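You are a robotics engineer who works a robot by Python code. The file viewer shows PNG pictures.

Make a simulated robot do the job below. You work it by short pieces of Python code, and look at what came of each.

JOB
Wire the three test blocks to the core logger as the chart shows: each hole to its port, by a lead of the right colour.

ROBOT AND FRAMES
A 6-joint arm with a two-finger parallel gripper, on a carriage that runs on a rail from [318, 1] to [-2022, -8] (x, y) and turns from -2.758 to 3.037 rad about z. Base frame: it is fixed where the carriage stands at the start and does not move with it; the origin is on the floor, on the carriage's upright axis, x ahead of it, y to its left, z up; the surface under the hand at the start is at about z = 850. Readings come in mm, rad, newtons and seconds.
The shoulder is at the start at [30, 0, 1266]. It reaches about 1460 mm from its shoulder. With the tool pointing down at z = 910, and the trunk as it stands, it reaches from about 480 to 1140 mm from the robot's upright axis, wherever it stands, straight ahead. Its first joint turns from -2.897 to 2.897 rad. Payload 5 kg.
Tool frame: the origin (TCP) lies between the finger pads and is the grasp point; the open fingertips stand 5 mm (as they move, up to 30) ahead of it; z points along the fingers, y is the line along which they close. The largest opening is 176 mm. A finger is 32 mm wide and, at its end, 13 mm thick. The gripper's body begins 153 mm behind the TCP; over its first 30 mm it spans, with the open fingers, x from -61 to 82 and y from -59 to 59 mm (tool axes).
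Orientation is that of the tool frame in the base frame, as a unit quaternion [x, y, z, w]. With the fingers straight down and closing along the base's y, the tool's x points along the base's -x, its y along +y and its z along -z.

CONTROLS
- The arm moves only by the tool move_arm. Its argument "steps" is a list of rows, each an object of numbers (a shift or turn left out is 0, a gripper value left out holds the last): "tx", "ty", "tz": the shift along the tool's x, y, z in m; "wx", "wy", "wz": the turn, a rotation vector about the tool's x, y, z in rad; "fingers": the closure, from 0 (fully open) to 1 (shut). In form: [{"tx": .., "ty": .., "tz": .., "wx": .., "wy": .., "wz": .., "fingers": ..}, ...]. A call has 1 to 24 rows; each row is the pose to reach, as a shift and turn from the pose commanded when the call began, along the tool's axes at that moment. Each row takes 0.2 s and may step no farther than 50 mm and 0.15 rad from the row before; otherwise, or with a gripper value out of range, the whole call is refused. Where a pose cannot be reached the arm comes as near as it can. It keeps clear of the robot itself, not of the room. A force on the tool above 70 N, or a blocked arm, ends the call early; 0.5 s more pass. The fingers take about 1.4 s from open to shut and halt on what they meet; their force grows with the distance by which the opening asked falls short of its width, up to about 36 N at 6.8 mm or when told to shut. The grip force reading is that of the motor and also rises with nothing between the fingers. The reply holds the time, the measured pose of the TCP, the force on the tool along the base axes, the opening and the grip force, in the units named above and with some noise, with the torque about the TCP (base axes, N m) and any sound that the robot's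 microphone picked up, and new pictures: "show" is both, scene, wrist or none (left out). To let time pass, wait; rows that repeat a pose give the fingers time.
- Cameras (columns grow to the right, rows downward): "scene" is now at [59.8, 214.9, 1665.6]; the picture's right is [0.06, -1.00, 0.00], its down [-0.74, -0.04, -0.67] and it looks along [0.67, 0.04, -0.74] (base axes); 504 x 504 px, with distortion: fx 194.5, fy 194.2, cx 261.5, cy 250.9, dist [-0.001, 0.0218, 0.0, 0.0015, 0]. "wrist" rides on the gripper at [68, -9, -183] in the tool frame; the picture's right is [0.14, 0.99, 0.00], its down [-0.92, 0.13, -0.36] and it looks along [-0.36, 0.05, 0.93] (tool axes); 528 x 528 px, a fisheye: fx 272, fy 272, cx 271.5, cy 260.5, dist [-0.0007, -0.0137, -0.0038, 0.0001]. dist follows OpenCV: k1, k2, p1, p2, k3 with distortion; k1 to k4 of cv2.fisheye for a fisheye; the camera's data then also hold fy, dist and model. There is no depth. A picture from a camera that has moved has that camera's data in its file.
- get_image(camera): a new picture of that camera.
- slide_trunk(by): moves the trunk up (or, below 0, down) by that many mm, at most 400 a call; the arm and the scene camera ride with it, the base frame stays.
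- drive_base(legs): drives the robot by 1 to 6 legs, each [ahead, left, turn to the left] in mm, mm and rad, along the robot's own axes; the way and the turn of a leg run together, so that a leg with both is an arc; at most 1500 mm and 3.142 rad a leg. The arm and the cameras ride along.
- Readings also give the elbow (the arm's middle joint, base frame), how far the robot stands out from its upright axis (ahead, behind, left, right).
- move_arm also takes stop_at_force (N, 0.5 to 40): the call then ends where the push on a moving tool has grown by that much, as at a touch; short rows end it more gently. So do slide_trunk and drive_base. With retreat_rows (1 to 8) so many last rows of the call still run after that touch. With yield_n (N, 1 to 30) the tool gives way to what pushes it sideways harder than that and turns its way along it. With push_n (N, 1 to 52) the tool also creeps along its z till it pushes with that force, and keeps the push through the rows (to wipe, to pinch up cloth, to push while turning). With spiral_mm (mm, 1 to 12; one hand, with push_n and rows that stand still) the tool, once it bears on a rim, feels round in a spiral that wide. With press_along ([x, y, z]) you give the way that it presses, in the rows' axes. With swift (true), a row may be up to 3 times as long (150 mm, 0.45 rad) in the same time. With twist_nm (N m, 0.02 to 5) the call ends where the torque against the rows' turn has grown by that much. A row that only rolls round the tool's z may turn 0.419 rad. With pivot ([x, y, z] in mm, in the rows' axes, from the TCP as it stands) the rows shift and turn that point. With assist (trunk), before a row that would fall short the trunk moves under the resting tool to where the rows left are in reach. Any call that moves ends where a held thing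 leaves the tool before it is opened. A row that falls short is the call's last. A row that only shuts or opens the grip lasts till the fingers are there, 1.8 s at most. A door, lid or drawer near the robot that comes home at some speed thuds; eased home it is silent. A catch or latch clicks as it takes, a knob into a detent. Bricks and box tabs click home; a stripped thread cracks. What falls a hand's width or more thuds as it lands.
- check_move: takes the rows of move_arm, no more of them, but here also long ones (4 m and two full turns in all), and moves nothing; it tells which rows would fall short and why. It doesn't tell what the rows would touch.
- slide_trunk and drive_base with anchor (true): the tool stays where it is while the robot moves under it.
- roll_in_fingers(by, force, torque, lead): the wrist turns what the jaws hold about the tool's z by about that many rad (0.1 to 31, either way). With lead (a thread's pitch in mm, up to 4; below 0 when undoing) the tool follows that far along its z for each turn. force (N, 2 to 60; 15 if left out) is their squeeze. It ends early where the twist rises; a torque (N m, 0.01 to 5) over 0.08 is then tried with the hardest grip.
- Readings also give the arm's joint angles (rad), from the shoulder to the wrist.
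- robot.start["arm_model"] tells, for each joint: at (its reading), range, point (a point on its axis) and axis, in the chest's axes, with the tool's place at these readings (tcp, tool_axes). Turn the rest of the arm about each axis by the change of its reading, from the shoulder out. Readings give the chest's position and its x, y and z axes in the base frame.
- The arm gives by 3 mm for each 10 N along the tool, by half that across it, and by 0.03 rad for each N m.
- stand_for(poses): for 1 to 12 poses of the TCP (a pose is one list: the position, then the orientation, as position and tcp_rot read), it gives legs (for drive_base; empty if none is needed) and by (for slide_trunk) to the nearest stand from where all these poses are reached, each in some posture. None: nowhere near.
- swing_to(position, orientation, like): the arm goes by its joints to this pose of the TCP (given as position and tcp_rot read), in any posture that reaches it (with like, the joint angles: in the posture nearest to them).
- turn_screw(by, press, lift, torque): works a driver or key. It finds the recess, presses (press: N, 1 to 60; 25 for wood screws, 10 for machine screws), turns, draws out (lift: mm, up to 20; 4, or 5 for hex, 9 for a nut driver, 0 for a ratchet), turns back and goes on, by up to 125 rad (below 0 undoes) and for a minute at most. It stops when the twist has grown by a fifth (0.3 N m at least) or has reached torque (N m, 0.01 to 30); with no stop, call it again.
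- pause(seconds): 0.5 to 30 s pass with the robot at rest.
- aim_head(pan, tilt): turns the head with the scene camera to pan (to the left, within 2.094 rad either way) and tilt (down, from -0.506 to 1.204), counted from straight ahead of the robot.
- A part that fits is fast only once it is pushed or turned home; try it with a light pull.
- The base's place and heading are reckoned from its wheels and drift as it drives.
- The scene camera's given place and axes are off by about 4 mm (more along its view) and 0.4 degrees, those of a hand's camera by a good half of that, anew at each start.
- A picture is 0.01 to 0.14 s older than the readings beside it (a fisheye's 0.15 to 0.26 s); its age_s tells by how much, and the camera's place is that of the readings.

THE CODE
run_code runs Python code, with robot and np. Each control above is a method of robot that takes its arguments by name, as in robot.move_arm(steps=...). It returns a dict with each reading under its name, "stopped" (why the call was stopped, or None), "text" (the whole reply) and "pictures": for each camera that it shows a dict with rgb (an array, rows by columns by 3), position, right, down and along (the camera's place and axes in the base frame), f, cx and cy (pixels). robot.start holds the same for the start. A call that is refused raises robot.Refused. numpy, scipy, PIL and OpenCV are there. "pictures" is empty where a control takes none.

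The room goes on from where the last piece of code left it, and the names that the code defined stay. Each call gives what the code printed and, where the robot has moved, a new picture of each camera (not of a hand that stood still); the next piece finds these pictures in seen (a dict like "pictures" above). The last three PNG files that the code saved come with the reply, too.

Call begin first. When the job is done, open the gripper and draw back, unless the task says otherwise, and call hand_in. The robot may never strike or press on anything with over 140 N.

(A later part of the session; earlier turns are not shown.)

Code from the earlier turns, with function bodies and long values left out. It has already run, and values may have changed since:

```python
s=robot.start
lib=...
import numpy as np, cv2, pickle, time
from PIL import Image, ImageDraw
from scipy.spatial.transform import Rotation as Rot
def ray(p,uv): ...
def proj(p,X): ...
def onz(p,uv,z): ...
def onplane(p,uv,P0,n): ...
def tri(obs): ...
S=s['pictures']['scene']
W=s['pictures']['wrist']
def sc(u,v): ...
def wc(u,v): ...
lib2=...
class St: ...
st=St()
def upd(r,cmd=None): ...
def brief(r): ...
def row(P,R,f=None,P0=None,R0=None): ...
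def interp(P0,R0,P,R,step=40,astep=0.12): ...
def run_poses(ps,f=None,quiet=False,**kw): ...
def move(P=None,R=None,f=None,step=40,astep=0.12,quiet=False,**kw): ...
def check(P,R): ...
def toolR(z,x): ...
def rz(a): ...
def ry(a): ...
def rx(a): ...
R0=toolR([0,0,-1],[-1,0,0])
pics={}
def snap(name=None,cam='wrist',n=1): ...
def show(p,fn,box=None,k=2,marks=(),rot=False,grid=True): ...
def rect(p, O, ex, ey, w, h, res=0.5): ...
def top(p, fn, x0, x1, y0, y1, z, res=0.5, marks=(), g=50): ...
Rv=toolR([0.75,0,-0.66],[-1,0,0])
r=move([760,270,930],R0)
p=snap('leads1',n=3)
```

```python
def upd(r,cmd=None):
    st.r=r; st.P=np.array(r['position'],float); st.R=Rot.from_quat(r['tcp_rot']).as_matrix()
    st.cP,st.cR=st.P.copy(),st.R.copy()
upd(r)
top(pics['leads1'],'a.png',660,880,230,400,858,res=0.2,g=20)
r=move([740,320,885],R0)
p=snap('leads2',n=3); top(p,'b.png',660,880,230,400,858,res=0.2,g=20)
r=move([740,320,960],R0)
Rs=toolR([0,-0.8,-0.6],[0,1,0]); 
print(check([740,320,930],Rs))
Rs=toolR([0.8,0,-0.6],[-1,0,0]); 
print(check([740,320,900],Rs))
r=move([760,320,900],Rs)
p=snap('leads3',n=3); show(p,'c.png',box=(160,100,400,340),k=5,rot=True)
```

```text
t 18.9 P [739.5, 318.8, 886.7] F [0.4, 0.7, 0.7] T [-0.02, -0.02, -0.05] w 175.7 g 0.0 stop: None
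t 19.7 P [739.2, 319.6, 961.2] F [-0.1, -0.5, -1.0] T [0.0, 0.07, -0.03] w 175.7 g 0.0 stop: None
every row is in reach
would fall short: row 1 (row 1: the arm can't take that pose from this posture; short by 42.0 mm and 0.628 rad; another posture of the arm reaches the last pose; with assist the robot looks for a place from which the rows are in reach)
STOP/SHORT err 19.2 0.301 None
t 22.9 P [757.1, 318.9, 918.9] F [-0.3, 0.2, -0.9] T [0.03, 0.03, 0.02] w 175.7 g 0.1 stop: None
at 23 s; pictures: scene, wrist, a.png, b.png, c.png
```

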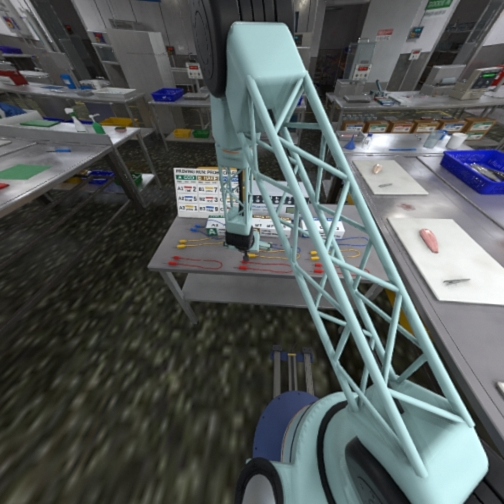

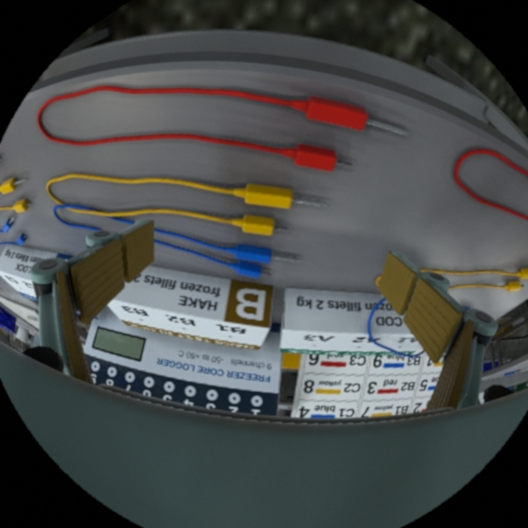

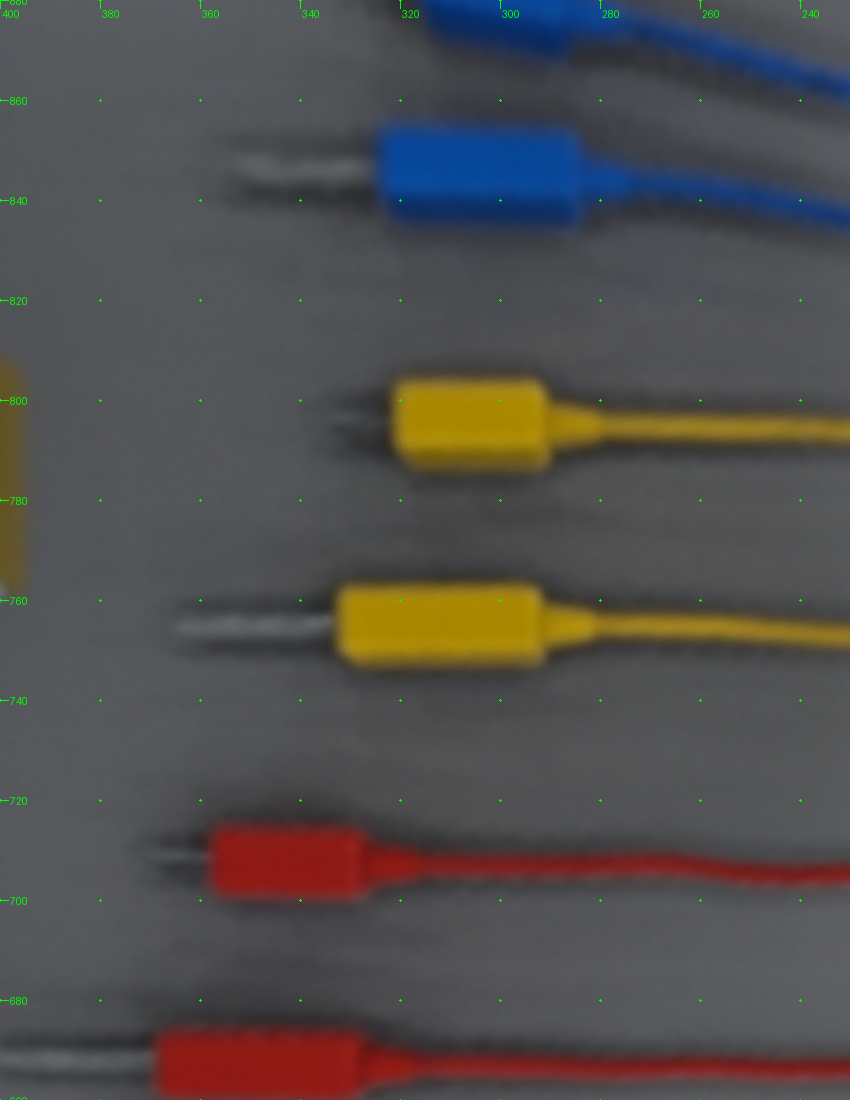

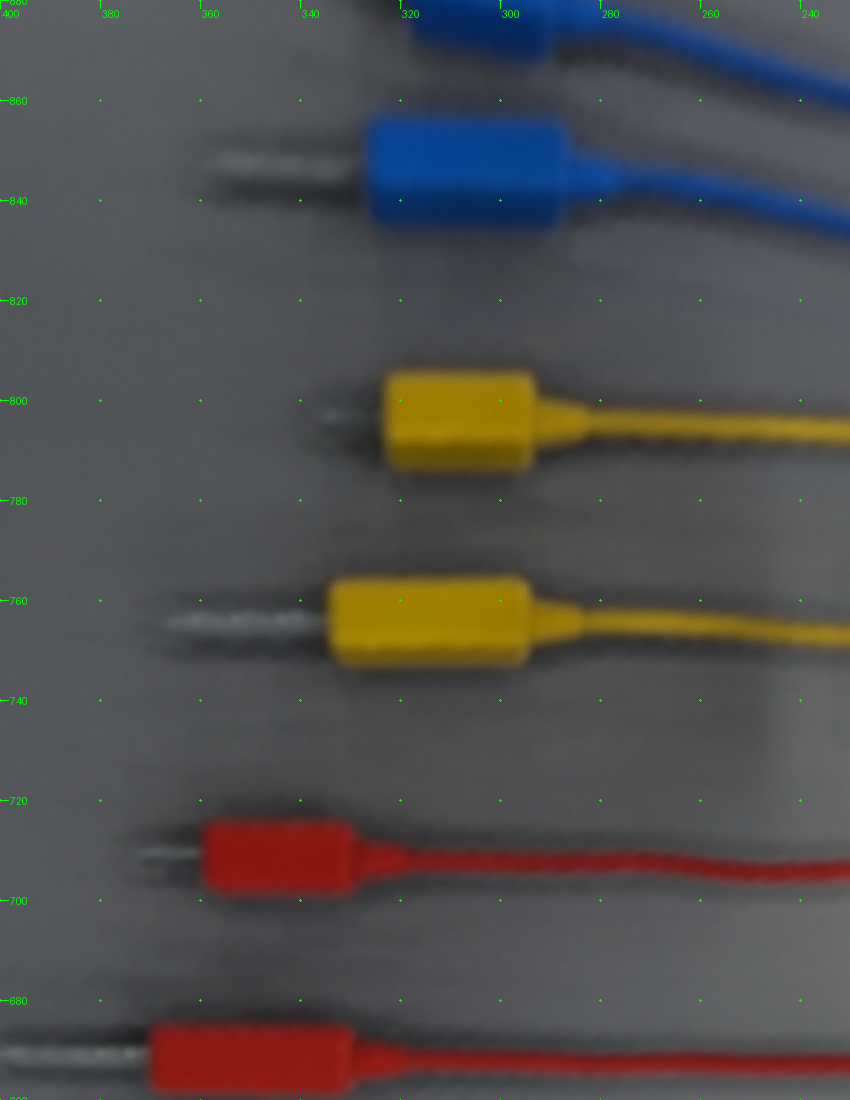

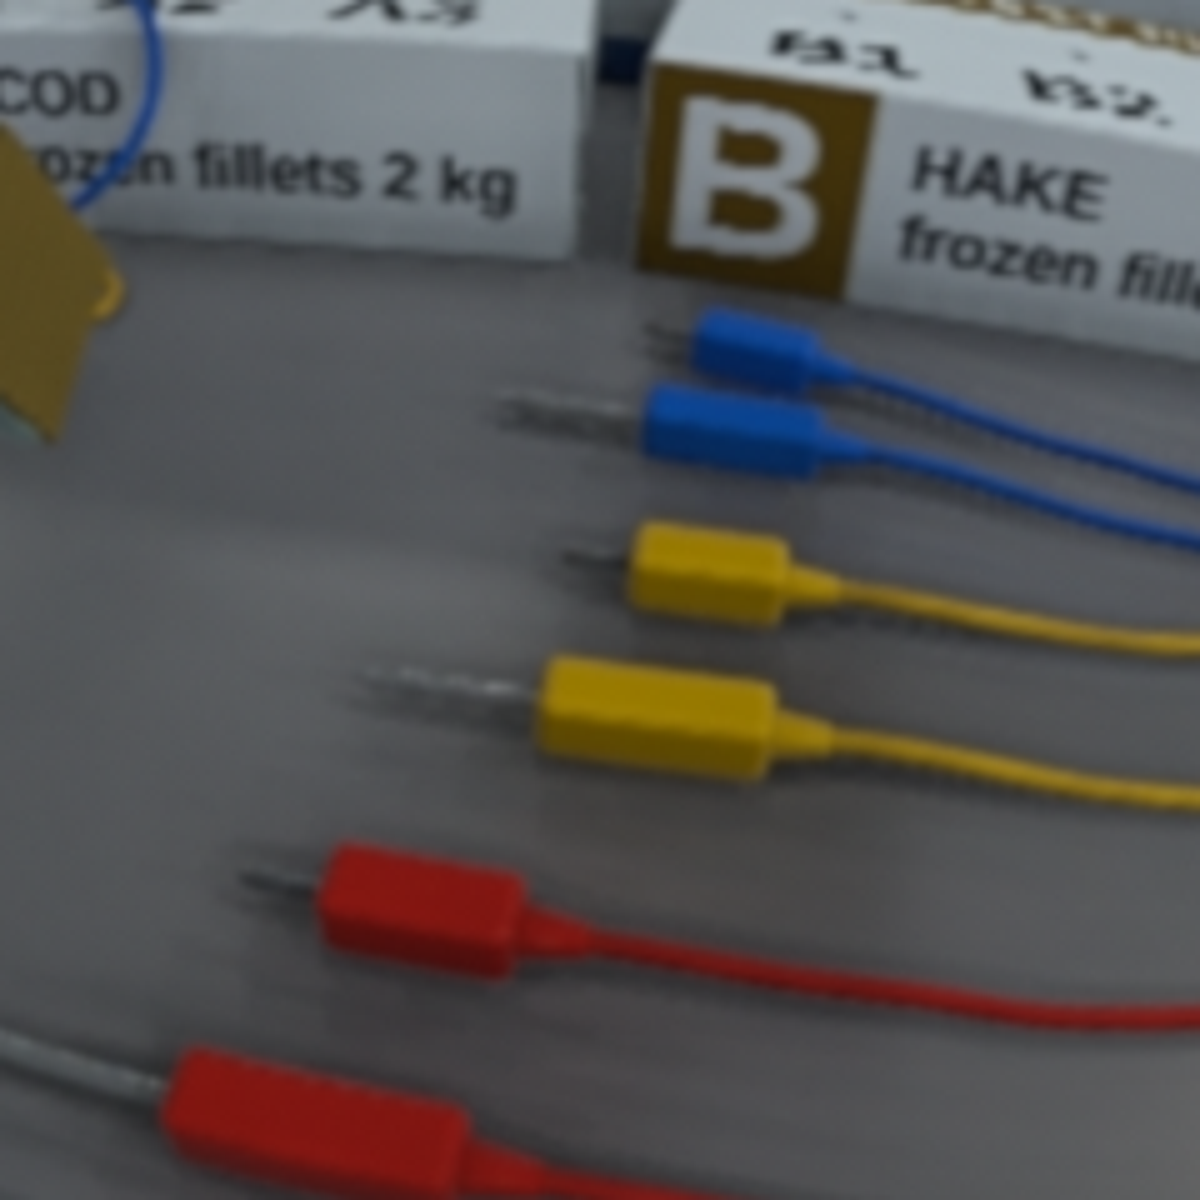

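```python
lib3=r'''
AM=robot.start['arm_model']
_at=np.array(AM['at']); _pt=np.array(AM['point']); _ax=np.array(AM['axis']); _rg=np.array(AM['range'])
_J=[0,1,3,4,5,6]
def fk(q,chest):
    R=np.eye(3); t=np.zeros(3); pts=[]; axs=[]
    for j in _J:
        a=_ax[j]/np.linalg.norm(_ax[j])
        pts.append(R@_pt[j]+t+chest); axs.append(R@a)
        Q=Rot.from_rotvec(a*(q[j]-_at[j])).as_matrix()
        t=t+R@(_pt[j]-Q@_pt[j]); R=R@Q
    return R@np.array(AM['tcp'])+t+chest, R@np.array(AM['tool_axes']).T, np.array(pts), np.array(axs)
def ik(P,R,q0,chest):
    q=np.array(q0,float).copy()
    for it in range(100):
        p,r,pts,axs=fk(q,chest)
        e=np.r_[(P-p)/500,Rot.from_matrix(R@r.T).as_rotvec()]
        if np.linalg.norm(e)<1e-4: break
        Jm=np.concatenate([np.cross(axs,p-pts).T/500,axs.T])
        dq=Jm.T@np.linalg.solve(Jm@Jm.T+1e-4*np.eye(6),e)
        m=np.abs(dq).max()
        if m>0.3: dq*=0.3/m
        q[_J]+=dq; q=np.clip(q,_rg[:,0],_rg[:,1])
    return q,np.linalg.norm(e)
'''
open('lib3.py','w').write(lib3); exec(lib3)
np.set_printoptions(precision=2,suppress=True,linewidth=160)
r=robot.pause(seconds=0.5); print(r['joint angles'],r['chest position'],r['position'])
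print(fk(np.array(r['joint angles']),np.array(r['chest position']))[0])
def Rpick(a,th):
    a=np.array([np.cos(np.radians(a)),np.sin(np.radians(a)),0]); t=np.radians(th)
    return toolR(a*np.sin(t)+np.array([0,0,-np.cos(t)]),a*np.cos(t)+np.array([0,0,np.sin(t)]))
def Rfwd(t,yaw=0): return rz(yaw)@ry(-t)@R0
q0=np.array([0,0.6,0,1.7,0,0.8,0])
T=[('pick C red',[670,-55,890],Rpick(90,45)),('pick A red',[660,690,890],Rpick(90,45)),('pick A blue',[950,690,890],Rpick(70,45)),
('plug C red',[715,-40,880],rz(90)@R0),('plug A red',[700,690,880],rz(90)@R0),('plug A blue',[980,680,880],rz(70)@R0),
('A1',[975,545,1000],Rfwd(45)),('A3',[975,425,1000],Rfwd(45)),('B2',[975,215,1000],Rfwd(45)),('C1',[975,-30,1000],Rfwd(45)),('C3',[975,-150,1000],Rfwd(45)),
('p1',[1050,353,1030],R0),('p9',[1050,33,1030],R0)]
for bx,dz in[(0,0),(0,-230),(100,-230)]:
    print('base',bx,dz)
    for n,P,R in T:
        q,e=ik(np.array(P,float),R,q0,np.array([bx,0,1266.2+dz])); print('  %-12s'%n,q,'%.3f'%e)
```

```text
[-0.546, 0.867, 0.0, 2.166, -2.484, 0.539, 3.009] [-0.3, 0.3, 1266.5] [757.1, 318.7, 918.7]
[755.46 318.8  920.42]
base 0 0
  pick C red   [0.43 1.   0.   1.95 0.99 0.88 0.22] 0.000
  pick A red   [-0.63  1.04  0.    1.77  1.85  0.64  0.45] 0.000
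  pick A blue  [-0.51  1.21  0.    1.23  1.47  0.48  1.14] 0.000
  plug C red   [ 0.06  0.86  0.    2.02 -0.    0.26 -1.63] 0.000
  plug A red   [-0.8   1.1   0.    1.26 -0.    0.77 -0.77] 0.000
  plug A blue  [-0.62  1.56  0.    0.13 -0.    1.45 -0.6 ] 0.108
  A1           [-0.66  1.    0.    1.48 -1.59  0.45  2.09] 0.000
  A3           [-0.54  0.93  0.    1.67 -1.99  0.41  2.42] 0.000
  B2           [-0.29  0.86  0.    1.89 -2.63  0.43  2.88] 0.000
  C1           [ 0.04  0.84  0.    1.97 -0.07 -0.45  0.03] 0.000
  C3           [ 0.21  0.85  0.    1.93 -0.35 -0.44  0.17] 0.000
  p1           [-0.33  1.18  0.    0.71 -0.    1.25  0.33] 0.000
  p9           [-0.03  1.05  0.    1.02 -0.    1.07  0.03] 0.000
base 0 -230
  pick C red   [0.43 0.67 0.   1.97 0.83 1.07 0.52] 0.000
  pick A red   [-0.63  0.74  0.    1.79  1.46  0.62  0.93] 0.000
  pick A blue  [-0.51  0.96  0.    1.25  1.08  0.55  1.58] 0.000
  plug C red   [ 0.06  0.54  0.    1.97 -0.    0.62 -1.63] 0.000
  plug A red   [-0.8   0.89  0.    1.21 -0.    1.04 -0.77] 0.000
  plug A blue  [-0.62  1.39  0.    0.07 -0.    1.68 -0.6 ] 0.126
  A1           [-0.66  0.77  0.    1.42 -1.04  0.52  1.47] 0.000
  A3           [-0.54  0.68  0.    1.61 -1.23  0.4   1.6 ] 0.000
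  B2           [-0.29  0.58  0.    1.83 -1.72  0.21  1.93] 0.000
  C1           [ 0.04  0.54  0.    1.9  -0.31 -0.1   0.28] 0.000
  C3           [ 0.21  0.56  0.    1.87  1.97  0.16 -2.12] 0.000
  p1           [-0.33  1.2   0.    0.19 -0.    1.76  0.33] 0.164
  p9           [-0.03  0.93  0.    0.78 -0.    1.42  0.03] 0.000
base 100 -230
  pick C red   [0.49 0.6  0.   2.18 0.83 1.   0.39] 0.000
  pick A red   [-0.71  0.67  0.    1.98  1.71  0.57  0.72] 0.000
  pick A blue  [-0.57  0.85  0.    1.53  1.37  0.46  1.29] 0.000
  plug C red   [ 0.07  0.44  0.    2.19 -0.    0.5  -1.64] 0.000
  plug A red   [-0.88  0.79  0.    1.43 -0.    0.92 -0.69] 0.000
  plug A blue  [-0.67  1.18  0.    0.56 -0.    1.41 -0.55] 0.000
  A1           [-0.73  0.67  0.    1.64 -1.22  0.53  1.74] 0.000
  A3           [-0.61  0.58  0.    1.83 -1.46  0.42  1.91] 0.000
  B2           [-0.34  0.48  0.    2.05 -2.09  0.27  2.35] 0.000
  C1           [ 0.05  0.44  0.    2.13 -0.17 -0.21  0.13] 0.000
  C3           [ 0.24  0.46  0.    2.09  2.36  0.24 -2.55] 0.000
  p1           [-0.37  0.85  0.    0.96 -0.    1.33  0.37] 0.000
  p9           [-0.04  0.73  0.    1.21 -0.    1.2   0.04] 0.000
at 23 s; pictures: scene, wrist
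```

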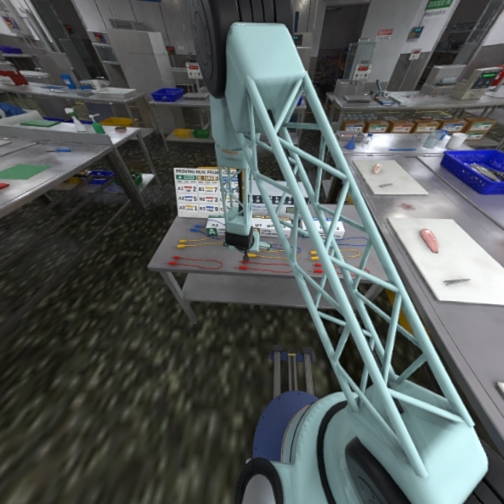

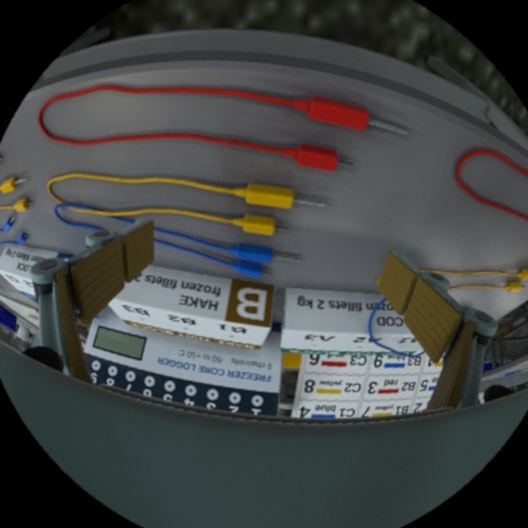

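```python
T=[('pick C red',[670,-55,890],Rpick(90,55)),('pick B blue',[845,280,890],Rpick(90,55)),('pick A red',[660,690,890],Rpick(90,55)),('pick A blue',[950,690,890],Rpick(70,55)),
('plug C red',[715,-40,880],rz(90)@R0),('plug A red',[700,690,880],rz(90)@R0),('plug A blue',[980,680,880],rz(70)@R0),
('A1',[975,545,1000],Rfwd(35)),('A3',[975,425,1000],Rfwd(35)),('B2',[975,215,1000],Rfwd(35)),('B3',[975,155,965],Rfwd(35)),('C1',[975,-30,965],Rfwd(35)),('C3',[975,-150,1000],Rfwd(35)),
('A1y',[975,545,1000],Rfwd(35,0)),('B2y',[975,215,1000],Rfwd(35,30)),('C1y',[975,-30,965],Rfwd(35,30)),
('p1',[1050,353,1030],R0),('p1 high',[1030,353,1130],R0),('p9',[1050,33,1030],R0)]
for bx,dz in[(60,-230),(120,-230),(60,-120)]:
    print('base',bx,dz)
    for n,P,R in T:
        q,e=ik(np.array(P,float),R,q0,np.array([bx,0,1266.2+dz])); print('  %-12s'%n,q,'%.3f'%e)
```

```text
base 60 -230
  pick C red   [0.51 0.7  0.   2.07 0.89 1.17 0.35] 0.000
  pick B blue  [-0.01  0.77  0.    1.86  1.25  1.04  0.6 ] 0.000
  pick A red   [-0.63  0.73  0.    1.98  1.86  0.76  0.51] 0.000
  pick A blue  [-0.51  0.9   0.    1.52  1.74  0.57  0.92] 0.000
  plug C red   [ 0.06  0.48  0.    2.11 -0.    0.55 -1.63] 0.000
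  plug A red   [-0.85  0.83  0.    1.35 -0.    0.97 -0.72] 0.000
  plug A blue  [-0.65  1.25  0.    0.38 -0.    1.51 -0.57] 0.022
  A1           [-0.67  0.72  0.    1.43 -0.68  0.6   1.16] 0.000
  A3           [-0.55  0.63  0.    1.62 -0.74  0.46  1.15] 0.000
  B2           [-0.3   0.52  0.    1.84 -0.74  0.25  0.97] 0.000
  B3           [-0.22  0.54  0.    1.9  -0.91  0.16  1.08] 0.000
  C1           [ 0.04  0.52  0.    1.94  0.35  0.07 -0.38] 0.000
  C3           [ 0.21  0.5   0.    1.88  0.66  0.2  -0.82] 0.000
  A1y          [-0.67  0.72  0.    1.43 -0.68  0.6   1.16] 0.000
  B2y          [-0.16  0.53  0.    1.83  0.8   0.29 -1.08] 0.000
  C1y          [ 0.17  0.56  0.    1.85  1.05  0.44 -1.61] 0.000
  p1           [-0.35  0.94  0.    0.77 -0.    1.43  0.35] 0.000
  p1 high      [-0.36  0.89  0.    0.65 -0.    1.59  0.36] 0.000
  p9           [-0.03  0.8   0.    1.07 -0.    1.28  0.03] 0.000
base 120 -230
  pick C red   [0.56 0.67 0.   2.19 0.87 1.13 0.27] 0.000
  pick B blue  [-0.01  0.72  0.    2.    1.3   1.01  0.5 ] 0.000
  pick A red   [-0.69  0.7   0.    2.09  1.99  0.77  0.4 ] 0.000
  pick A blue  [-0.55  0.84  0.    1.67  1.91  0.57  0.75] 0.000
  plug C red   [ 0.07  0.43  0.    2.24 -0.    0.48 -1.64] 0.000
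  plug A red   [-0.9   0.77  0.    1.47 -0.    0.9  -0.67] 0.000
  plug A blue  [-0.69  1.12  0.    0.68 -0.    1.34 -0.54] 0.000
  A1           [-0.71  0.66  0.    1.56 -0.77  0.57  1.29] 0.000
  A3           [-0.59  0.57  0.    1.75 -0.86  0.44  1.31] 0.000
  B2           [-0.33  0.46  0.    1.97 -0.97  0.22  1.23] 0.000
  B3           [-0.24  0.48  0.    2.03 -1.35  0.14  1.54] 0.000
  C1           [ 0.05  0.46  0.    2.07  1.65  0.03 -1.69] 0.000
  C3           [ 0.23  0.44  0.    2.01  0.95  0.16 -1.13] 0.000
  A1y          [-0.71  0.66  0.    1.56 -0.77  0.57  1.29] 0.000
  B2y          [-0.18  0.46  0.    1.97  0.98  0.23 -1.26] 0.000
  C1y          [ 0.19  0.5   0.    1.99  1.19  0.42 -1.77] 0.000
  p1           [-0.37  0.81  0.    1.04 -0.    1.29  0.37] 0.000
  p1 high      [-0.38  0.75  0.    0.95 -0.    1.44  0.38] 0.000
  p9           [-0.04  0.69  0.    1.28 -0.    1.17  0.04] 0.000
base 60 -120
  pick C red   [0.51 0.87 0.   2.07 0.95 1.07 0.21] 0.000
  pick B blue  [-0.01  0.92  0.    1.85  1.33  1.    0.44] 0.000
  pick A red   [-0.63  0.89  0.    1.97  2.    0.82  0.31] 0.000
  pick A blue  [-0.51  1.03  0.    1.52  1.92  0.6   0.7 ] 0.000
  plug C red   [ 0.06  0.64  0.    2.15 -0.    0.35 -1.63] 0.000
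  plug A red   [-0.85  0.93  0.    1.4  -0.    0.82 -0.72] 0.000
  plug A blue  [-0.65  1.39  0.    0.28 -0.    1.47 -0.57] 0.000
  A1           [-0.67  0.82  0.    1.49 -0.87  0.48  1.38] 0.000
  A3           [-0.55  0.74  0.    1.69 -1.05  0.35  1.49] 0.000
  B2           [-0.3   0.65  0.    1.9  -1.56  0.17  1.81] 0.000
  B3           [-0.22  0.67  0.    1.95 -2.17  0.15  2.36] 0.000
  C1           [ 0.04  0.66  0.    1.99 -0.2  -0.12  0.16] 0.000
  C3           [ 0.21  0.63  0.    1.94  1.82  0.13 -2.  ] 0.000
  A1y          [-0.67  0.82  0.    1.49 -0.87  0.48  1.38] 0.000
  B2y          [-0.16  0.65  0.    1.9   1.5   0.2  -1.79] 0.000
  C1y          [ 0.17  0.69  0.    1.91  1.45  0.38 -2.04] 0.000
  p1           [-0.35  0.98  0.    0.93 -0.    1.24  0.35] 0.000
  p1 high      [-0.36  0.89  0.    0.89 -0.    1.36  0.36] 0.000
  p9           [-0.03  0.86  0.    1.18 -0.    1.1   0.03] 0.000
at 23 s; pictures: none, as the robot has not moved
```

```python
lib4=r'''
def curq(): return np.array(st.r['joint angles'],float)
def chest(): return np.array(st.r['chest position'],float)
def plan(ps):
    q=curq(); out=[]
    for P,R in ps:
        qn,e=ik(P,R,q,chest()); out.append((qn,e,np.abs(qn-q).max())); q=qn
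    return out
def path(*wps,step=40,astep=0.12):
    P0,Q0=st.cP,st.cR; ps=[]
    for P,R in wps:
        P=P0 if P is None else np.array(P,float); R=Q0 if R is None else R
        ps+=interp(P0,Q0,P,R,step,astep); P0,Q0=P,R
    return ps
def okpath(ps,verbose=False):
    o=plan(ps); e=max(x[1] for x in o); j=max(x[2] for x in o); s=min(abs(x[0][5]) for x in o)
    if verbose or e>2e-3 or j>0.6: print('plan: err %.4f jump %.2f min|q6| %.2f end'%(e,j,s),o[-1][0])
    return e<2e-3 and j<0.6
def go(*wps,f=None,step=40,astep=0.12,fix=True,quiet=False,**kw):
    ps=path(*wps,step=step,astep=astep)
    if not okpath(ps): raise RuntimeError('path not OK')
    r=run_poses(ps,f,True,**kw)
    if not st.ok: raise RuntimeError('move stopped')
    if fix:
        for i in range(2):
            if np.linalg.norm(st.P-ps[-1][0])>0.35 or Rot.from_matrix(st.R.T@ps[-1][1]).magnitude()>0.004:
                r=run_poses([ps[-1],ps[-1]],f,True)
    if not quiet: brief(r)
    return r
'''
open('lib4.py','w').write(lib4); exec(lib4)
upd(r)
ps=path(([740,320,980],R0),([800,200,1150],R0)); print(okpath(ps,True))
r=go(([740,320,980],R0),([800,200,1150],R0))
print(r['joint angles'])
r=robot.slide_trunk(by=-228,anchor=True); upd(r); brief(r)
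r=robot.drive_base(legs=[[60,0,0]],anchor=True); upd(r); print(r['text'])
```

```text
plan: err 0.0000 jump 0.90 min|q6| 0.16 end [-0.25  0.63  0.    1.68 -0.    0.83  0.25]
False
plan: err 0.0000 jump 0.90 min|q6| 0.16 end [-0.25  0.63  0.    1.68 -0.    0.83  0.25]
Traceback (most recent call last):
  File "code8", line 35, in <module>
    r=go(([740,320,980],R0),([800,200,1150],R0))
RuntimeError: path not OK
at 23 s; pictures: none, as the robot has not moved
```

```python
r=go(([740,320,980],R0),astep=0.04)
r=go(([800,200,1150],R0))
print(r['joint angles'])
r=robot.slide_trunk(by=-228,anchor=True); upd(r); brief(r)
r=robot.drive_base(legs=[[60,0,0]],anchor=True); upd(r); print(r['text'])
r=robot.aim_head(pan=0.0,tilt=0.6); upd(r)
```

```text
t 28.3 P [739.1, 320.8, 979.3] F [0.7, 0.3, 0.6] T [0.01, -0.02, -0.03] w 175.7 g 0.1 stop: None
t 31.4 P [800.2, 200.6, 1148.4] F [0.7, -0.8, 0.0] T [0.04, 0.05, 0.02] w 175.7 g 0.0 stop: None
[-0.255, 0.627, 0.0, 1.682, -0.002, 0.833, 0.262]
t 35.3 P [798.9, 199.1, 1150.1] F [-0.1, 0.7, 0.0] T [0.02, -0.05, 0.01] w 175.7 g 0.1 stop: None
time_s: 37.2
position: [799.3, 199.0, 1149.6]
tcp_rot: [0.003, 1.0, -0.001, 0.0]
contact_force: [-0.6, -0.2, -0.7]
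ft_torque: [-0.01, -0.02, -0.01]
gripper_width: 175.7
grip_force: 0.0
joint angles: [-0.276, 0.386, 0.0, 1.585, -0.002, 1.171, 0.283]
elbow: [365.4, 77.3, 1622.3]
trunk travel left (down, up): [-6.0, 344.0]
robot x, y, heading: [61.7, -0.9, 0.003]
stands out: [801.0, 2312.0, 344.0, 247.0]
chest position: [59.9, 0.2, 1039.8]
chest axes: [[1.0, 0.0001, 0.0001], [-0.0001, 1.0, 0.0], [-0.0001, 0.0, 1.0]]
head pan, tilt: [0.061, 0.831]
at 38 s; pictures: scene, wrist
```

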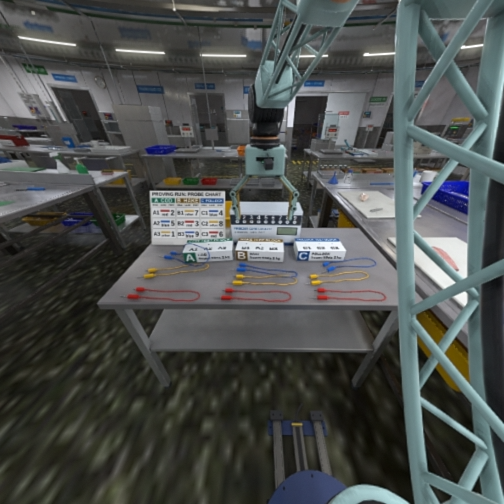

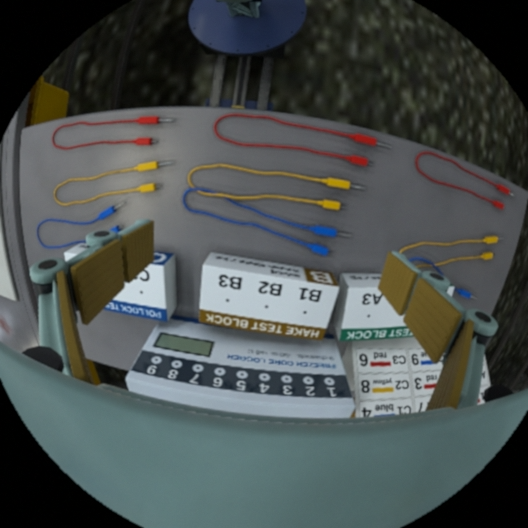

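```python
views=[([900,200,1080],R0),([960,200,1000],Rfwd(35,25)),([980,150,1020],Rfwd(55,30)),([940,100,1080],rz(70)@R0),([960,-90,1000],rz(70)@R0),([960,-90,990],Rfwd(35,30)),([930,-90,980],R0),
([930,50,1060],rz(-60)@R0),([930,250,1060],rz(-60)@R0),([970,280,1010],Rfwd(45,-10)),([960,470,1010],Rfwd(35,-5)),([920,470,1020],R0),([920,450,1050],rz(70)@R0),([940,230,990],R0),([1020,200,1090],R0)]
cal=[]
for i,(P,R) in enumerate(views):
    try:
        if i==len(views)-1: go(([940,230,1090],R),quiet=True,fix=False)
        go((P,R),astep=0.07,quiet=True,fix=False)
    except RuntimeError as e:
        print(i,e); continue
    r=robot.pause(seconds=0.5); upd(r)
    p=snap('c%d'%i,n=2); cal.append(p); print(i,r['position'],r['joint angles'],r['contact_force'])
def sheet(ps,fn,cols=4,marks=None):
    rows=(len(ps)+cols-1)//cols
    im=Image.new('RGB',(cols*528,rows*420))
    for i,p in enumerate(ps):
        im.paste(show(p,None,box=(0,0,528,420),k=1,rot=True,marks=marks(p) if marks else ()),((i%cols)*528,(i//cols)*420))
    im.save(fn)
sheet(cal,'a.png')
```

```text
0 [898.5, 199.7, 1077.4] [-0.244, 0.565, 0.0, 1.428, -0.002, 1.147, 0.243] [-0.2, -0.6, -0.2]
1 [961.9, 199.6, 1002.0] [-0.171, 0.506, 0.0, 1.878, 0.747, 0.222, -0.953] [-0.5, 0.9, 0.3]
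2 [978.5, 150.8, 1019.0] [-0.021, 0.518, 0.0, 2.053, 2.208, 0.517, -2.583] [-0.2, 1.0, 0.4]
3 [941.1, 99.8, 1080.6] [-0.115, 0.602, 0.0, 1.354, 0.003, 1.19, -1.107] [-0.1, 0.4, 0.2]
4 [962.1, -92.6, 1001.6] [0.106, 0.677, 0.0, 1.386, 0.002, 1.079, -1.328] [0.3, -0.3, -0.4]
5 [958.8, -86.3, 987.7] [0.257, 0.539, 0.0, 1.852, 1.007, 0.501, -1.625] [-0.8, -0.1, -0.4]
6 [929.8, -91.6, 981.1] [0.108, 0.642, 0.0, 1.504, -0.002, 0.995, -0.105] [-0.1, 0.4, 0.7]
7 [928.5, 50.5, 1059.8] [-0.061, 0.586, 0.0, 1.429, 0.002, 1.127, 1.105] [0.5, -0.6, 0.5]
8 [929.9, 249.5, 1062.4] [-0.29, 0.641, 0.0, 1.321, 0.0, 1.18, 1.333] [-0.2, 0.1, 0.2]
9 [972.3, 281.6, 1007.0] [-0.461, 0.557, 0.0, 1.864, -1.468, 0.436, 1.944] [0.3, 0.0, 0.8]
10 [960.9, 470.5, 1010.3] [-0.623, 0.658, 0.0, 1.552, -0.761, 0.585, 1.283] [1.0, 0.1, 0.1]
11 [919.6, 467.7, 1019.8] [-0.513, 0.789, 0.0, 1.119, 0.005, 1.232, 0.51] [-0.2, 0.3, -0.1]
12 [920.6, 450.8, 1048.7] [-0.497, 0.761, 0.0, 1.114, 0.0, 1.265, -0.724] [-0.1, -0.4, 0.3]
13 [938.8, 229.5, 990.2] [-0.265, 0.689, 0.0, 1.384, -0.002, 1.073, 0.269] [-0.3, -0.4, -1.0]
14 [1021.1, 200.8, 1090.7] [-0.211, 0.761, 0.0, 1.023, 0.003, 1.353, 0.204] [-0.1, -0.2, 0.0]
at 86 s; pictures: scene, wrist
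```

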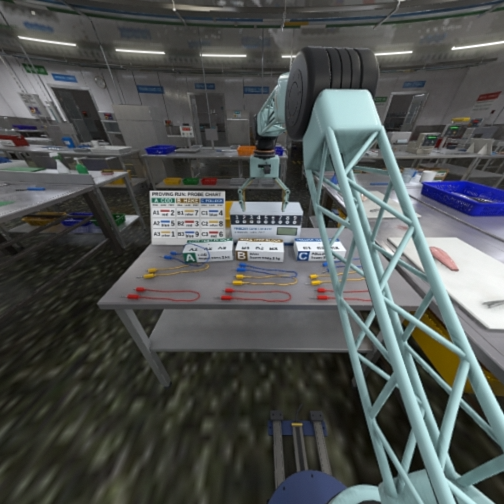

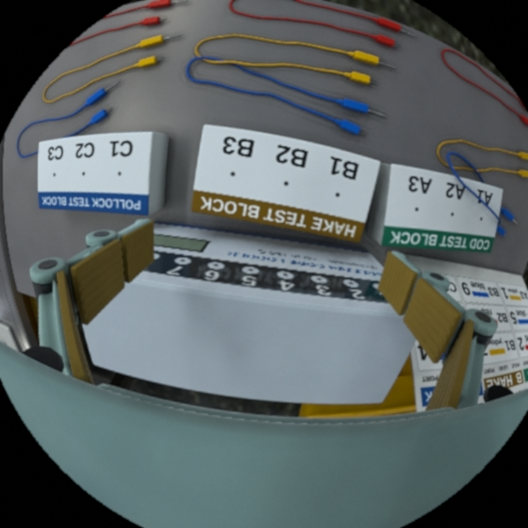

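```python
def rr(U,V): return ((1055-U+.5)/2-.5,(1055-V+.5)/2-.5)
H0={}
for n,pn,uv in[('A1','o3',(448,487)),('A2','o3',(536,489)),('A3','o3',(623,492)),('B1','o2',(424,464)),('B2','o2',(508,478)),('B3','o2',(595,493)),('C1','o1',(442,459)),('C2','o1',(528,468)),('C3','o1',(614,478))]:
    H0[n]=onz(pics[pn],rr(*uv),915)
a=[(371,312),(415,314),(463,317),(513,322),(565,328),(616,335),(663,343),(711,352),(756,362)]
b=[(329,526),(382,533),(438,541),(496,549),(554,556),(613,564),(670,571),(724,578)]
for i in range(8): H0['p%d'%(i+1)]=tri([(pics['o2'],rr(*a[i])),(pics['ports1'],rr(*b[i]))])[0]
H0['p9']=2*H0['p8']-H0['p7']
print(tri([(pics['o2'],rr(508,478)),(pics['ports1'],rr(479,744))]))
for k,v in H0.items(): print(k,v)
sheet(cal[:6],'a.png',3,lambda p:proj(p,np.array(list(H0.values()))))
sheet(cal[6:12],'b.png',3,lambda p:proj(p,np.array(list(H0.values()))))
```

```text
(array([983.08, 215.44, 912.7 ]), [[-2.2, -0.2], [3.0, 0.4]])
A1 [966.39 548.91 915.  ]
A2 [974.29 478.86 915.  ]
A3 [981.97 408.83 915.  ]
B1 [985.27 289.04 915.  ]
B2 [981.8  218.83 915.  ]
B3 [978.68 147.85 915.  ]
C1 [989.26 -21.64 915.  ]
C2 [990.5  -92.87 915.  ]
C3 [ 991.85 -163.62  915.  ]
p1 [1073.41  339.6   998.98]
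p2 [1073.51  301.74  999.07]
p3 [1074.23  263.32  998.45]
p4 [1073.45  224.47  998.55]
p5 [1072.75  185.67  999.15]
p6 [1073.32  146.7   998.57]
p7 [1072.04  109.33  999.25]
p8 [1072.51   70.54  998.75]
p9 [1072.98   31.76  998.24]
at 86 s; pictures: a.png, b.png
```

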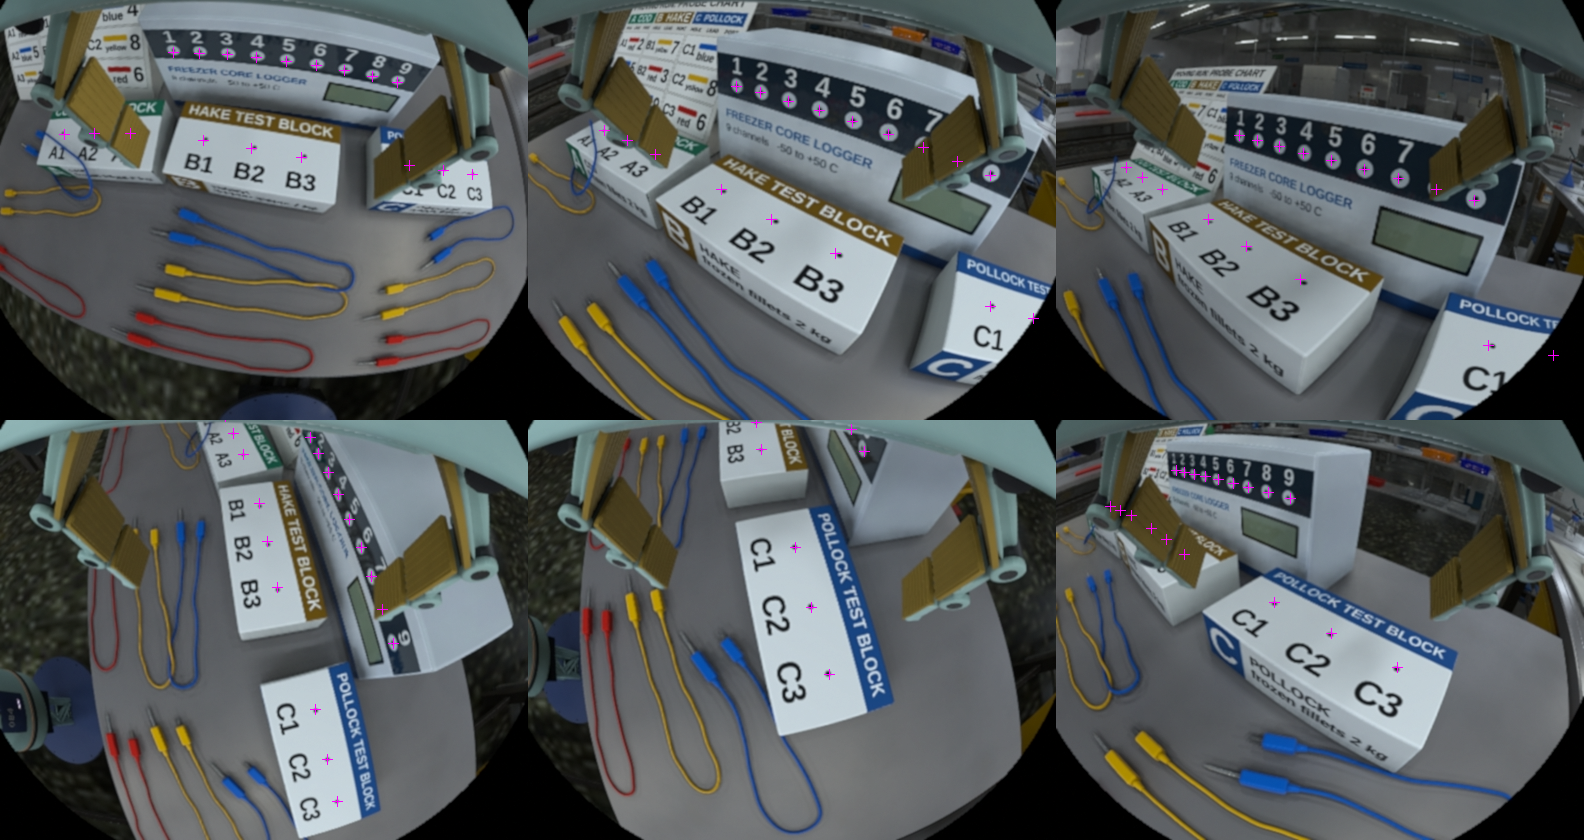

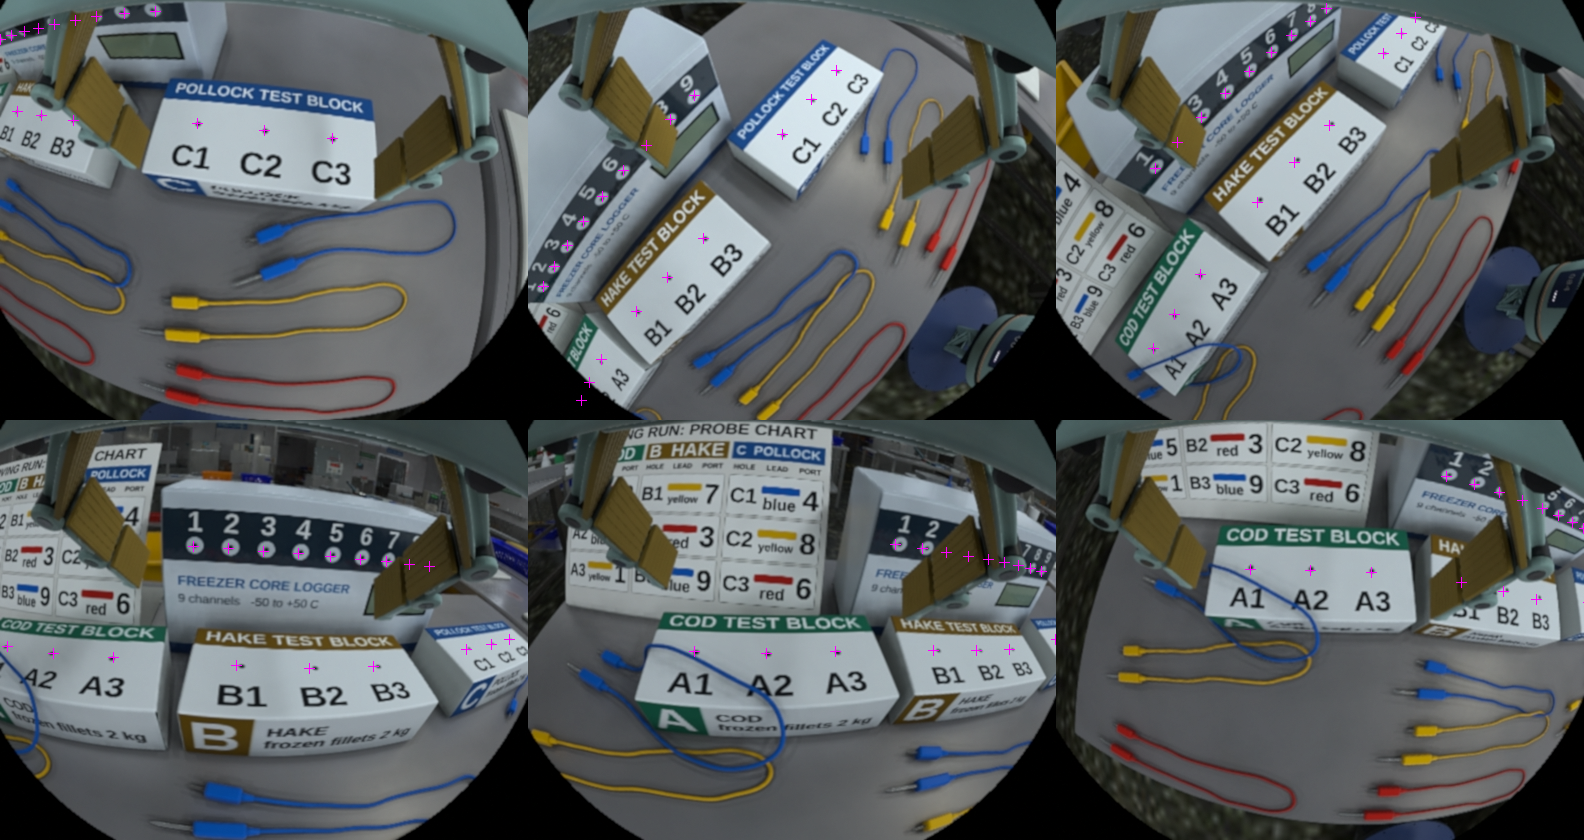

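```python
lib5=r'''
from scipy.optimize import least_squares
from scipy import ndimage as ndi
def corr(p,c):
    R=np.stack([p['right'],p['down'],p['along']],1)
    U,_,Vt=np.linalg.svd(R); R=U@Vt
    q=dict(p); q['position']=np.array(p['position'])+R@c[:3]
    R2=R@Rot.from_rotvec(c[3:6]).as_matrix()
    q['right'],q['down'],q['along']=R2.T
    if len(c)>6: q['f']=p['f']*(1+c[6]); q['fy']=p['fy']*(1+c[6])
    return q
def detect(p,name,X,w=6.0):
    res=0.25; port=name[0]=='p'; h=16 if port else 11
    ex,ey,n=(np.array([0,-1.,0]),np.array([0,0,-1.]),np.array([-1.,0,0])) if port else (np.array([0,-1.,0]),np.array([-1.,0,0]),np.array([0,0,1.]))
    v=p['position']-X; dist=np.linalg.norm(v)
    if v@n/dist<0.3 or dist>430: return None
    u=proj(p,X)
    if np.hypot(u[0]-264,u[1]-264)>235 or u[1]>385: return None
    O=X-h*ex-h*ey
    im=rect(p,O,ex,ey,2*h,2*h,res).astype(float)
    g=im.mean(2); sat=(im.max(2)-im.min(2))/(im.max(2)+1)
    yy,xx=np.mgrid[:g.shape[0],:g.shape[1]]*res-h
    if port:
        s=ndi.gaussian_filter(g,4/res); s[np.hypot(xx,yy)>w]=0
        i=np.unravel_index(s.argmax(),s.shape); c=np.array([xx[i],yy[i]])
        for _ in range(8):
            m=np.hypot(xx-c[0],yy-c[1])<11
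            lo=np.percentile(g[m],10); hi=np.percentile(g[m],90)
            wt=np.clip((g-lo)/(hi-lo)-0.25,0,0.5)*m; c=np.array([(wt*xx).sum(),(wt*yy).sum()])/wt.sum()
        if hi-lo<50 or (im[...,0]-im[...,2])[m].max()>15: return None
    else:
        s=ndi.gaussian_filter(g,1/res); bg=np.median(g); s2=s.copy(); s2[np.hypot(xx,yy)>w]=999
        i=np.unravel_index(s2.argmin(),s.shape); c=np.array([xx[i],yy[i]])
        if bg-s[i]<18 or sat[np.hypot(xx,yy)<9].max()>0.3: return None
        for _ in range(5):
            m=np.hypot(xx-c[0],yy-c[1])<5
            wt=np.clip(bg-g-0.3*(bg-s[i]),0,None)*m; c=np.array([(wt*xx).sum(),(wt*yy).sum()])/wt.sum()
    Y=X+c[0]*ex+c[1]*ey
    return proj(p,Y),Y
'''
open('lib5.py','w').write(lib5); exec(lib5)
names=list(H0); H={k:v.copy() for k,v in H0.items()}; cc=np.zeros(6)
for it in range(3):
    obs=[]
    for i,p in enumerate(cal):
        pc=corr(p,cc)
        for n in names:
            d=detect(pc,n,H[n],6 if it==0 else 3)
            if d is not None: obs.append((i,n,d[0]))
    def res(x):
        ps=[corr(p,x[:6]) for p in cal]; X=x[6:].reshape(-1,3)
        return np.concatenate([proj(ps[i],X[names.index(n)])-u for i,n,u in obs])
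    x0=np.r_[cc,np.concatenate([H[n] for n in names])]
    sol=least_squares(res,x0,loss='soft_l1',f_scale=0.4,x_scale=np.r_[1,1,1,.003,.003,.003,np.ones(54)])
    cc=sol.x[:6]; H={n:sol.x[6:].reshape(-1,3)[j] for j,n in enumerate(names)}
    e=res(sol.x).reshape(-1,2); print(len(obs),'rms',np.sqrt((e**2).mean()),'med',np.median(np.abs(e)),cc[:3],np.degrees(cc[3:]))
for n in names: print(n,H[n],sum(o[1]==n for o in obs))
for i in range(len(cal)):
    m=[o[0]==i for o in obs]; print(i,sum(m),e[m].mean(0),e[m].std(0))
```

```text
119 rms 0.8367621328390376 med 0.34324208819370483 [ 0.72 -1.52  4.08] [-0.16  0.03  0.37]
118 rms 0.6327783028855711 med 0.33617145312308594 [ 0.58 -1.45  4.02] [-0.16  0.05  0.36]
118 rms 0.6359521514409934 med 0.34102040801059275 [ 0.58 -1.38  4.01] [-0.16  0.05  0.36]
A1 [967.97 547.94 914.25] 3
A2 [974.53 477.57 915.29] 6
A3 [981.82 408.45 915.01] 7
B1 [985.38 284.66 914.25] 9
B2 [981.81 214.78 914.28] 12
B3 [978.08 144.83 913.49] 7
C1 [988.19 -21.96 913.43] 7
C2 [988.55 -91.86 913.48] 4
C3 [  9007.51 -21633.52 -20596.  ] 0
p1 [1072.59  336.6   999.08] 8
p2 [1072.64  298.92  999.05] 8
p3 [1073.06  261.22  998.8 ] 6
p4 [1071.61  222.91  998.92] 8
p5 [1071.18  184.92  998.99] 9
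p6 [1071.23  147.12  998.6 ] 10
p7 [1072.11  109.3   998.2 ] 5
p8 [1071.4    71.04  998.29] 3
p9 [1069.67   33.25  998.39] 6
0 12 [ 0.21 -0.79] [0.26 0.3 ]
1 9 [-0.28  0.07] [0.2  0.29]
2 11 [0.26 0.13] [0.19 0.17]
3 10 [-0.28  0.94] [0.2  0.42]
4 1 [-0.05  0.23] [0. 0.]
5 6 [-0.02  0.13] [0.33 0.2 ]
6 1 [-0.08 -0.29] [0. 0.]
7 9 [0.19 1.03] [0.19 0.14]
8 9 [0.81 0.02] [0.29 0.11]
9 12 [-0.11 -0.43] [0.48 0.17]
10 7 [0.11 1.14] [0.29 0.3 ]
11 7 [-0.15 -0.12] [0.39 0.19]
12 6 [0.17 0.36] [0.32 0.19]
13 7 [-0.06 -0.35] [0.17 0.34]
14 11 [-1.13 -1.14] [0.23 0.39]
at 86 s; pictures: none, as the robot has not moved
```

```python
lib5=lib5.replace("sat[np.hypot(xx,yy)<9].max()>0.3","(im.max(2)-im.min(2))[np.hypot(xx,yy)<9].max()>40 or bg<90")
open('lib5.py','w').write(lib5); exec(lib5)
H['C3']=2*H['C2']-H['C1']
obs=[]
for i,p in enumerate(cal):
    pc=corr(p,cc)
    for n in names:
        d=detect(pc,n,H[n],4)
        if d is not None: obs.append((i,n,d[0]))
def model(m):
    o={}
    for j,b in enumerate('ABC'):
        x,y,a=m[3*j:3*j+3]
        for k in range(3): o[b+str(k+1)]=np.array([x,y,m[9]])+(1-k)*m[10]*np.array([-np.sin(a),np.cos(a),0])
    x,y,z,a,pt=m[11:16]
    for k in range(9): o['p%d'%(k+1)]=np.array([x,y,z])+(4-k)*pt*np.array([-np.sin(a),np.cos(a),0])
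    return o
m0=np.array([974.5,477.6,.1,981.8,214.8,-.05,988.5,-92,0,914,70,1071.5,185,999,0,38])
NV=len(cal)
def res(x):
    o=model(x[7:23]); d=x[23:].reshape(NV,6)
    ps=[corr(corr(p,x[:7]),d[i]) for i,p in enumerate(cal)]
    e=np.concatenate([proj(ps[i],o[n])-u for i,n,u in obs])/0.2
    return np.r_[e,(d/np.array([.7,.7,.7,.002,.002,.002])).ravel(),x[6]/0.003]
x0=np.r_[cc,0,m0,np.zeros(NV*6)]
sol=least_squares(res,x0,loss='soft_l1',f_scale=2,x_scale='jac')
x=sol.x; print(len(obs),x[:3],np.degrees(x[3:6]),x[6]); print(np.round(x[7:23],3).tolist())
e=res(x)[:2*len(obs)].reshape(-1,2)*0.2; print('rms',np.sqrt((e**2).mean()),np.median(np.abs(e)))
d=x[23:].reshape(NV,6)
for i in range(NV): print(i,d[i,:3],np.degrees(d[i,3:]))
C=np.linalg.inv(sol.jac.T@sol.jac); print('sd',np.sqrt(np.diag(C))[:23])
cc=x[:7].copy(); H=model(x[7:23])
for n in names: print(n,H[n])
```

```text
131 [ 1.71 -1.03  3.18] [-0.19 -0.07  0.22] 0.0005126857337587268
[974.58, 478.681, 0.104, 981.807, 215.014, -0.05, 988.853, -91.583, 0.009, 914.657, 69.981, 1071.518, 185.466, 999.391, -0.008, 37.989]
rms 0.1732158068916059 0.03856190529296555
0 [-0.05 -0.47  1.  ] [ 0.13 -0.01 -0.  ]
1 [-0.22 -0.05 -0.4 ] [-0.02 -0.04  0.06]
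2 [ 0.07  0.11 -0.22] [-0.05  0.02 -0.06]
3 [-0.28  0.81 -1.27] [-0.05 -0.03  0.03]
4 [-0.36  0.23 -0.34] [-0.03 -0.05 -0.01]
5 [-0.16  0.4  -0.3 ] [-0.05 -0.04  0.04]
6 [0.76 0.07 0.29] [ 0.    0.05 -0.06]
7 [0.23 0.68 0.2 ] [-0.09  0.02 -0.01]
8 [ 0.34 -0.27 -0.22] [-0.    0.08 -0.09]
9 [ 0.11 -0.67  1.12] [-0.   -0.06 -0.03]
10 [ 0.97  0.69 -0.47] [-0.02 -0.01 -0.05]
11 [-0.66 -0.33  0.75] [0.06 0.08 0.08]
12 [ 0.43  0.55 -0.35] [ 0.    0.05 -0.05]
13 [-0.07 -0.75 -0.23] [ 0.03 -0.02  0.14]
14 [-1.18 -1.14  0.62] [ 0.13 -0.06  0.03]
sd [0.46 0.53 0.8  0.   0.   0.   0.   0.53 0.58 0.   0.4  0.4  0.   0.49 0.54 0.   0.69 0.11 0.39 0.41 0.7  0.   0.05]
A1 [967.32 548.28 914.66]
A2 [974.58 478.68 914.66]
A3 [981.84 409.08 914.66]
B1 [985.3  284.91 914.66]
B2 [981.81 215.01 914.66]
B3 [978.32 145.12 914.66]
C1 [988.2  -21.6  914.66]
C2 [988.85 -91.58 914.66]
C3 [ 989.51 -161.56  914.66]
p1 [1072.76  337.42  999.39]
p2 [1072.45  299.43  999.39]
p3 [1072.14  261.44  999.39]
p4 [1071.83  223.45  999.39]
p5 [1071.52  185.47  999.39]
p6 [1071.21  147.48  999.39]
p7 [1070.9   109.49  999.39]
p8 [1070.59   71.5   999.39]
p9 [1070.28   33.52  999.39]
at 86 s; pictures: none, as the robot has not moved
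```

```python
def grip(f,n=2):
    r=robot.move_arm(steps=[dict(fingers=float(f))]*n); upd(r); return r
_snap=snap
def snap(name=None,n=1):
    p=corr(_snap(None,'wrist',n),cc)
    if name: pics[name]=p
    return p
go(([900,300,1090],R0),([770,470,950],R0))
fw=[]
for f in(0.5,0.7,0.8,0.85,0.9,0.92):
    r=grip(f,3); fw.append((f,r['gripper_width'],r['grip_force'])); p=snap('f%g'%f,2)
print(fw)
ims=[show(pics['f%g'%f],None,box=(190,160,370,420),k=3) for f in(0.7,0.85,0.92)]
im=Image.new('RGB',(540*3,780))
for i,a in enumerate(ims): im.paste(a,(540*i,0))
im.save('a.png')
go(([770,470,895],R0))
r=move([770,470,865],step=2,stop_at_force=3); print(r['text'])
r=robot.pause(seconds=0.6); brief(r); upd(r)
snap('touch',2)
go(([770,470,930],R0))
```

```text
t 89.6 P [768.7, 469.9, 951.8] F [1.1, -0.1, 0.9] T [0.05, 0.04, -0.02] w 175.7 g 0.0 stop: None
[(0.5, 87.7, 0.0), (0.7, 52.5, 0.1), (0.8, 35.6, 0.1), (0.85, 26.5, 0.1), (0.9, 17.5, 0.0), (0.92, 14.6, 0.1)]
t 98.5 P [769.7, 470.6, 895.0] F [-1.3, 0.8, -0.6] T [0.0, -0.02, -0.02] w 14.6 g 0.0 stop: None
STOP/SHORT err 12.6 0.000 stopped in row 12: the force on the tool changed by as much as was asked; the commanded pose now lies on the row's line, as far along as the tool got
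t 101.3 P [769.7, 470.8, 877.6] F [0.5, 0.1, -0.1] T [-0.01, -0.01, -0.03] w 14.6 g 0.0 stop: stopped in row 12: the force on the tool changed by as much as was asked; the commanded pose now lies on the row's line, as far along as the tool got
time_s: 101.3
position: [769.7, 470.8, 877.6]
tcp_rot: [-0.004, 1.0, 0.002, 0.0]
contact_force: [0.5, 0.1, -0.1]
ft_torque: [-0.01, -0.01, -0.03]
gripper_width: 14.6
grip_force: 0.0
joint angles: [-0.604, 0.707, 0.0, 1.628, 0.003, 0.806, 0.595]
elbow: [465.8, 258.7, 1506.8]
joints allow a turn about the tool's z of: [2.269, -3.491]
trunk travel left (down, up): [-6.0, 344.0]
robot x, y, heading: [61.8, -0.9, 0.003]
stands out: [782.0, 2312.0, 539.0, 247.0]
chest position: [60.1, 0.2, 1039.8]
chest axes: [[1.0, 0.0, 0.0], [0.0, 1.0, 0.0], [0.0, 0.0, 1.0]]
head pan, tilt: [-0.002, 0.599]
stopped in row 12: the force on the tool changed by as much as was asked; the commanded pose now lies on the row's line, as far along as the tool got
t 101.9 P [769.7, 470.7, 877.6] F [-0.8, -0.6, 0.6] T [0.02, -0.01, -0.03] w 14.6 g 0.1 stop: None
t 103.8 P [770.6, 472.6, 931.0] F [-0.6, -0.1, 0.0] T [0.03, -0.04, -0.03] w 14.6 g 0.1 stop: None
at 104 s; pictures: scene, wrist, a.png
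```

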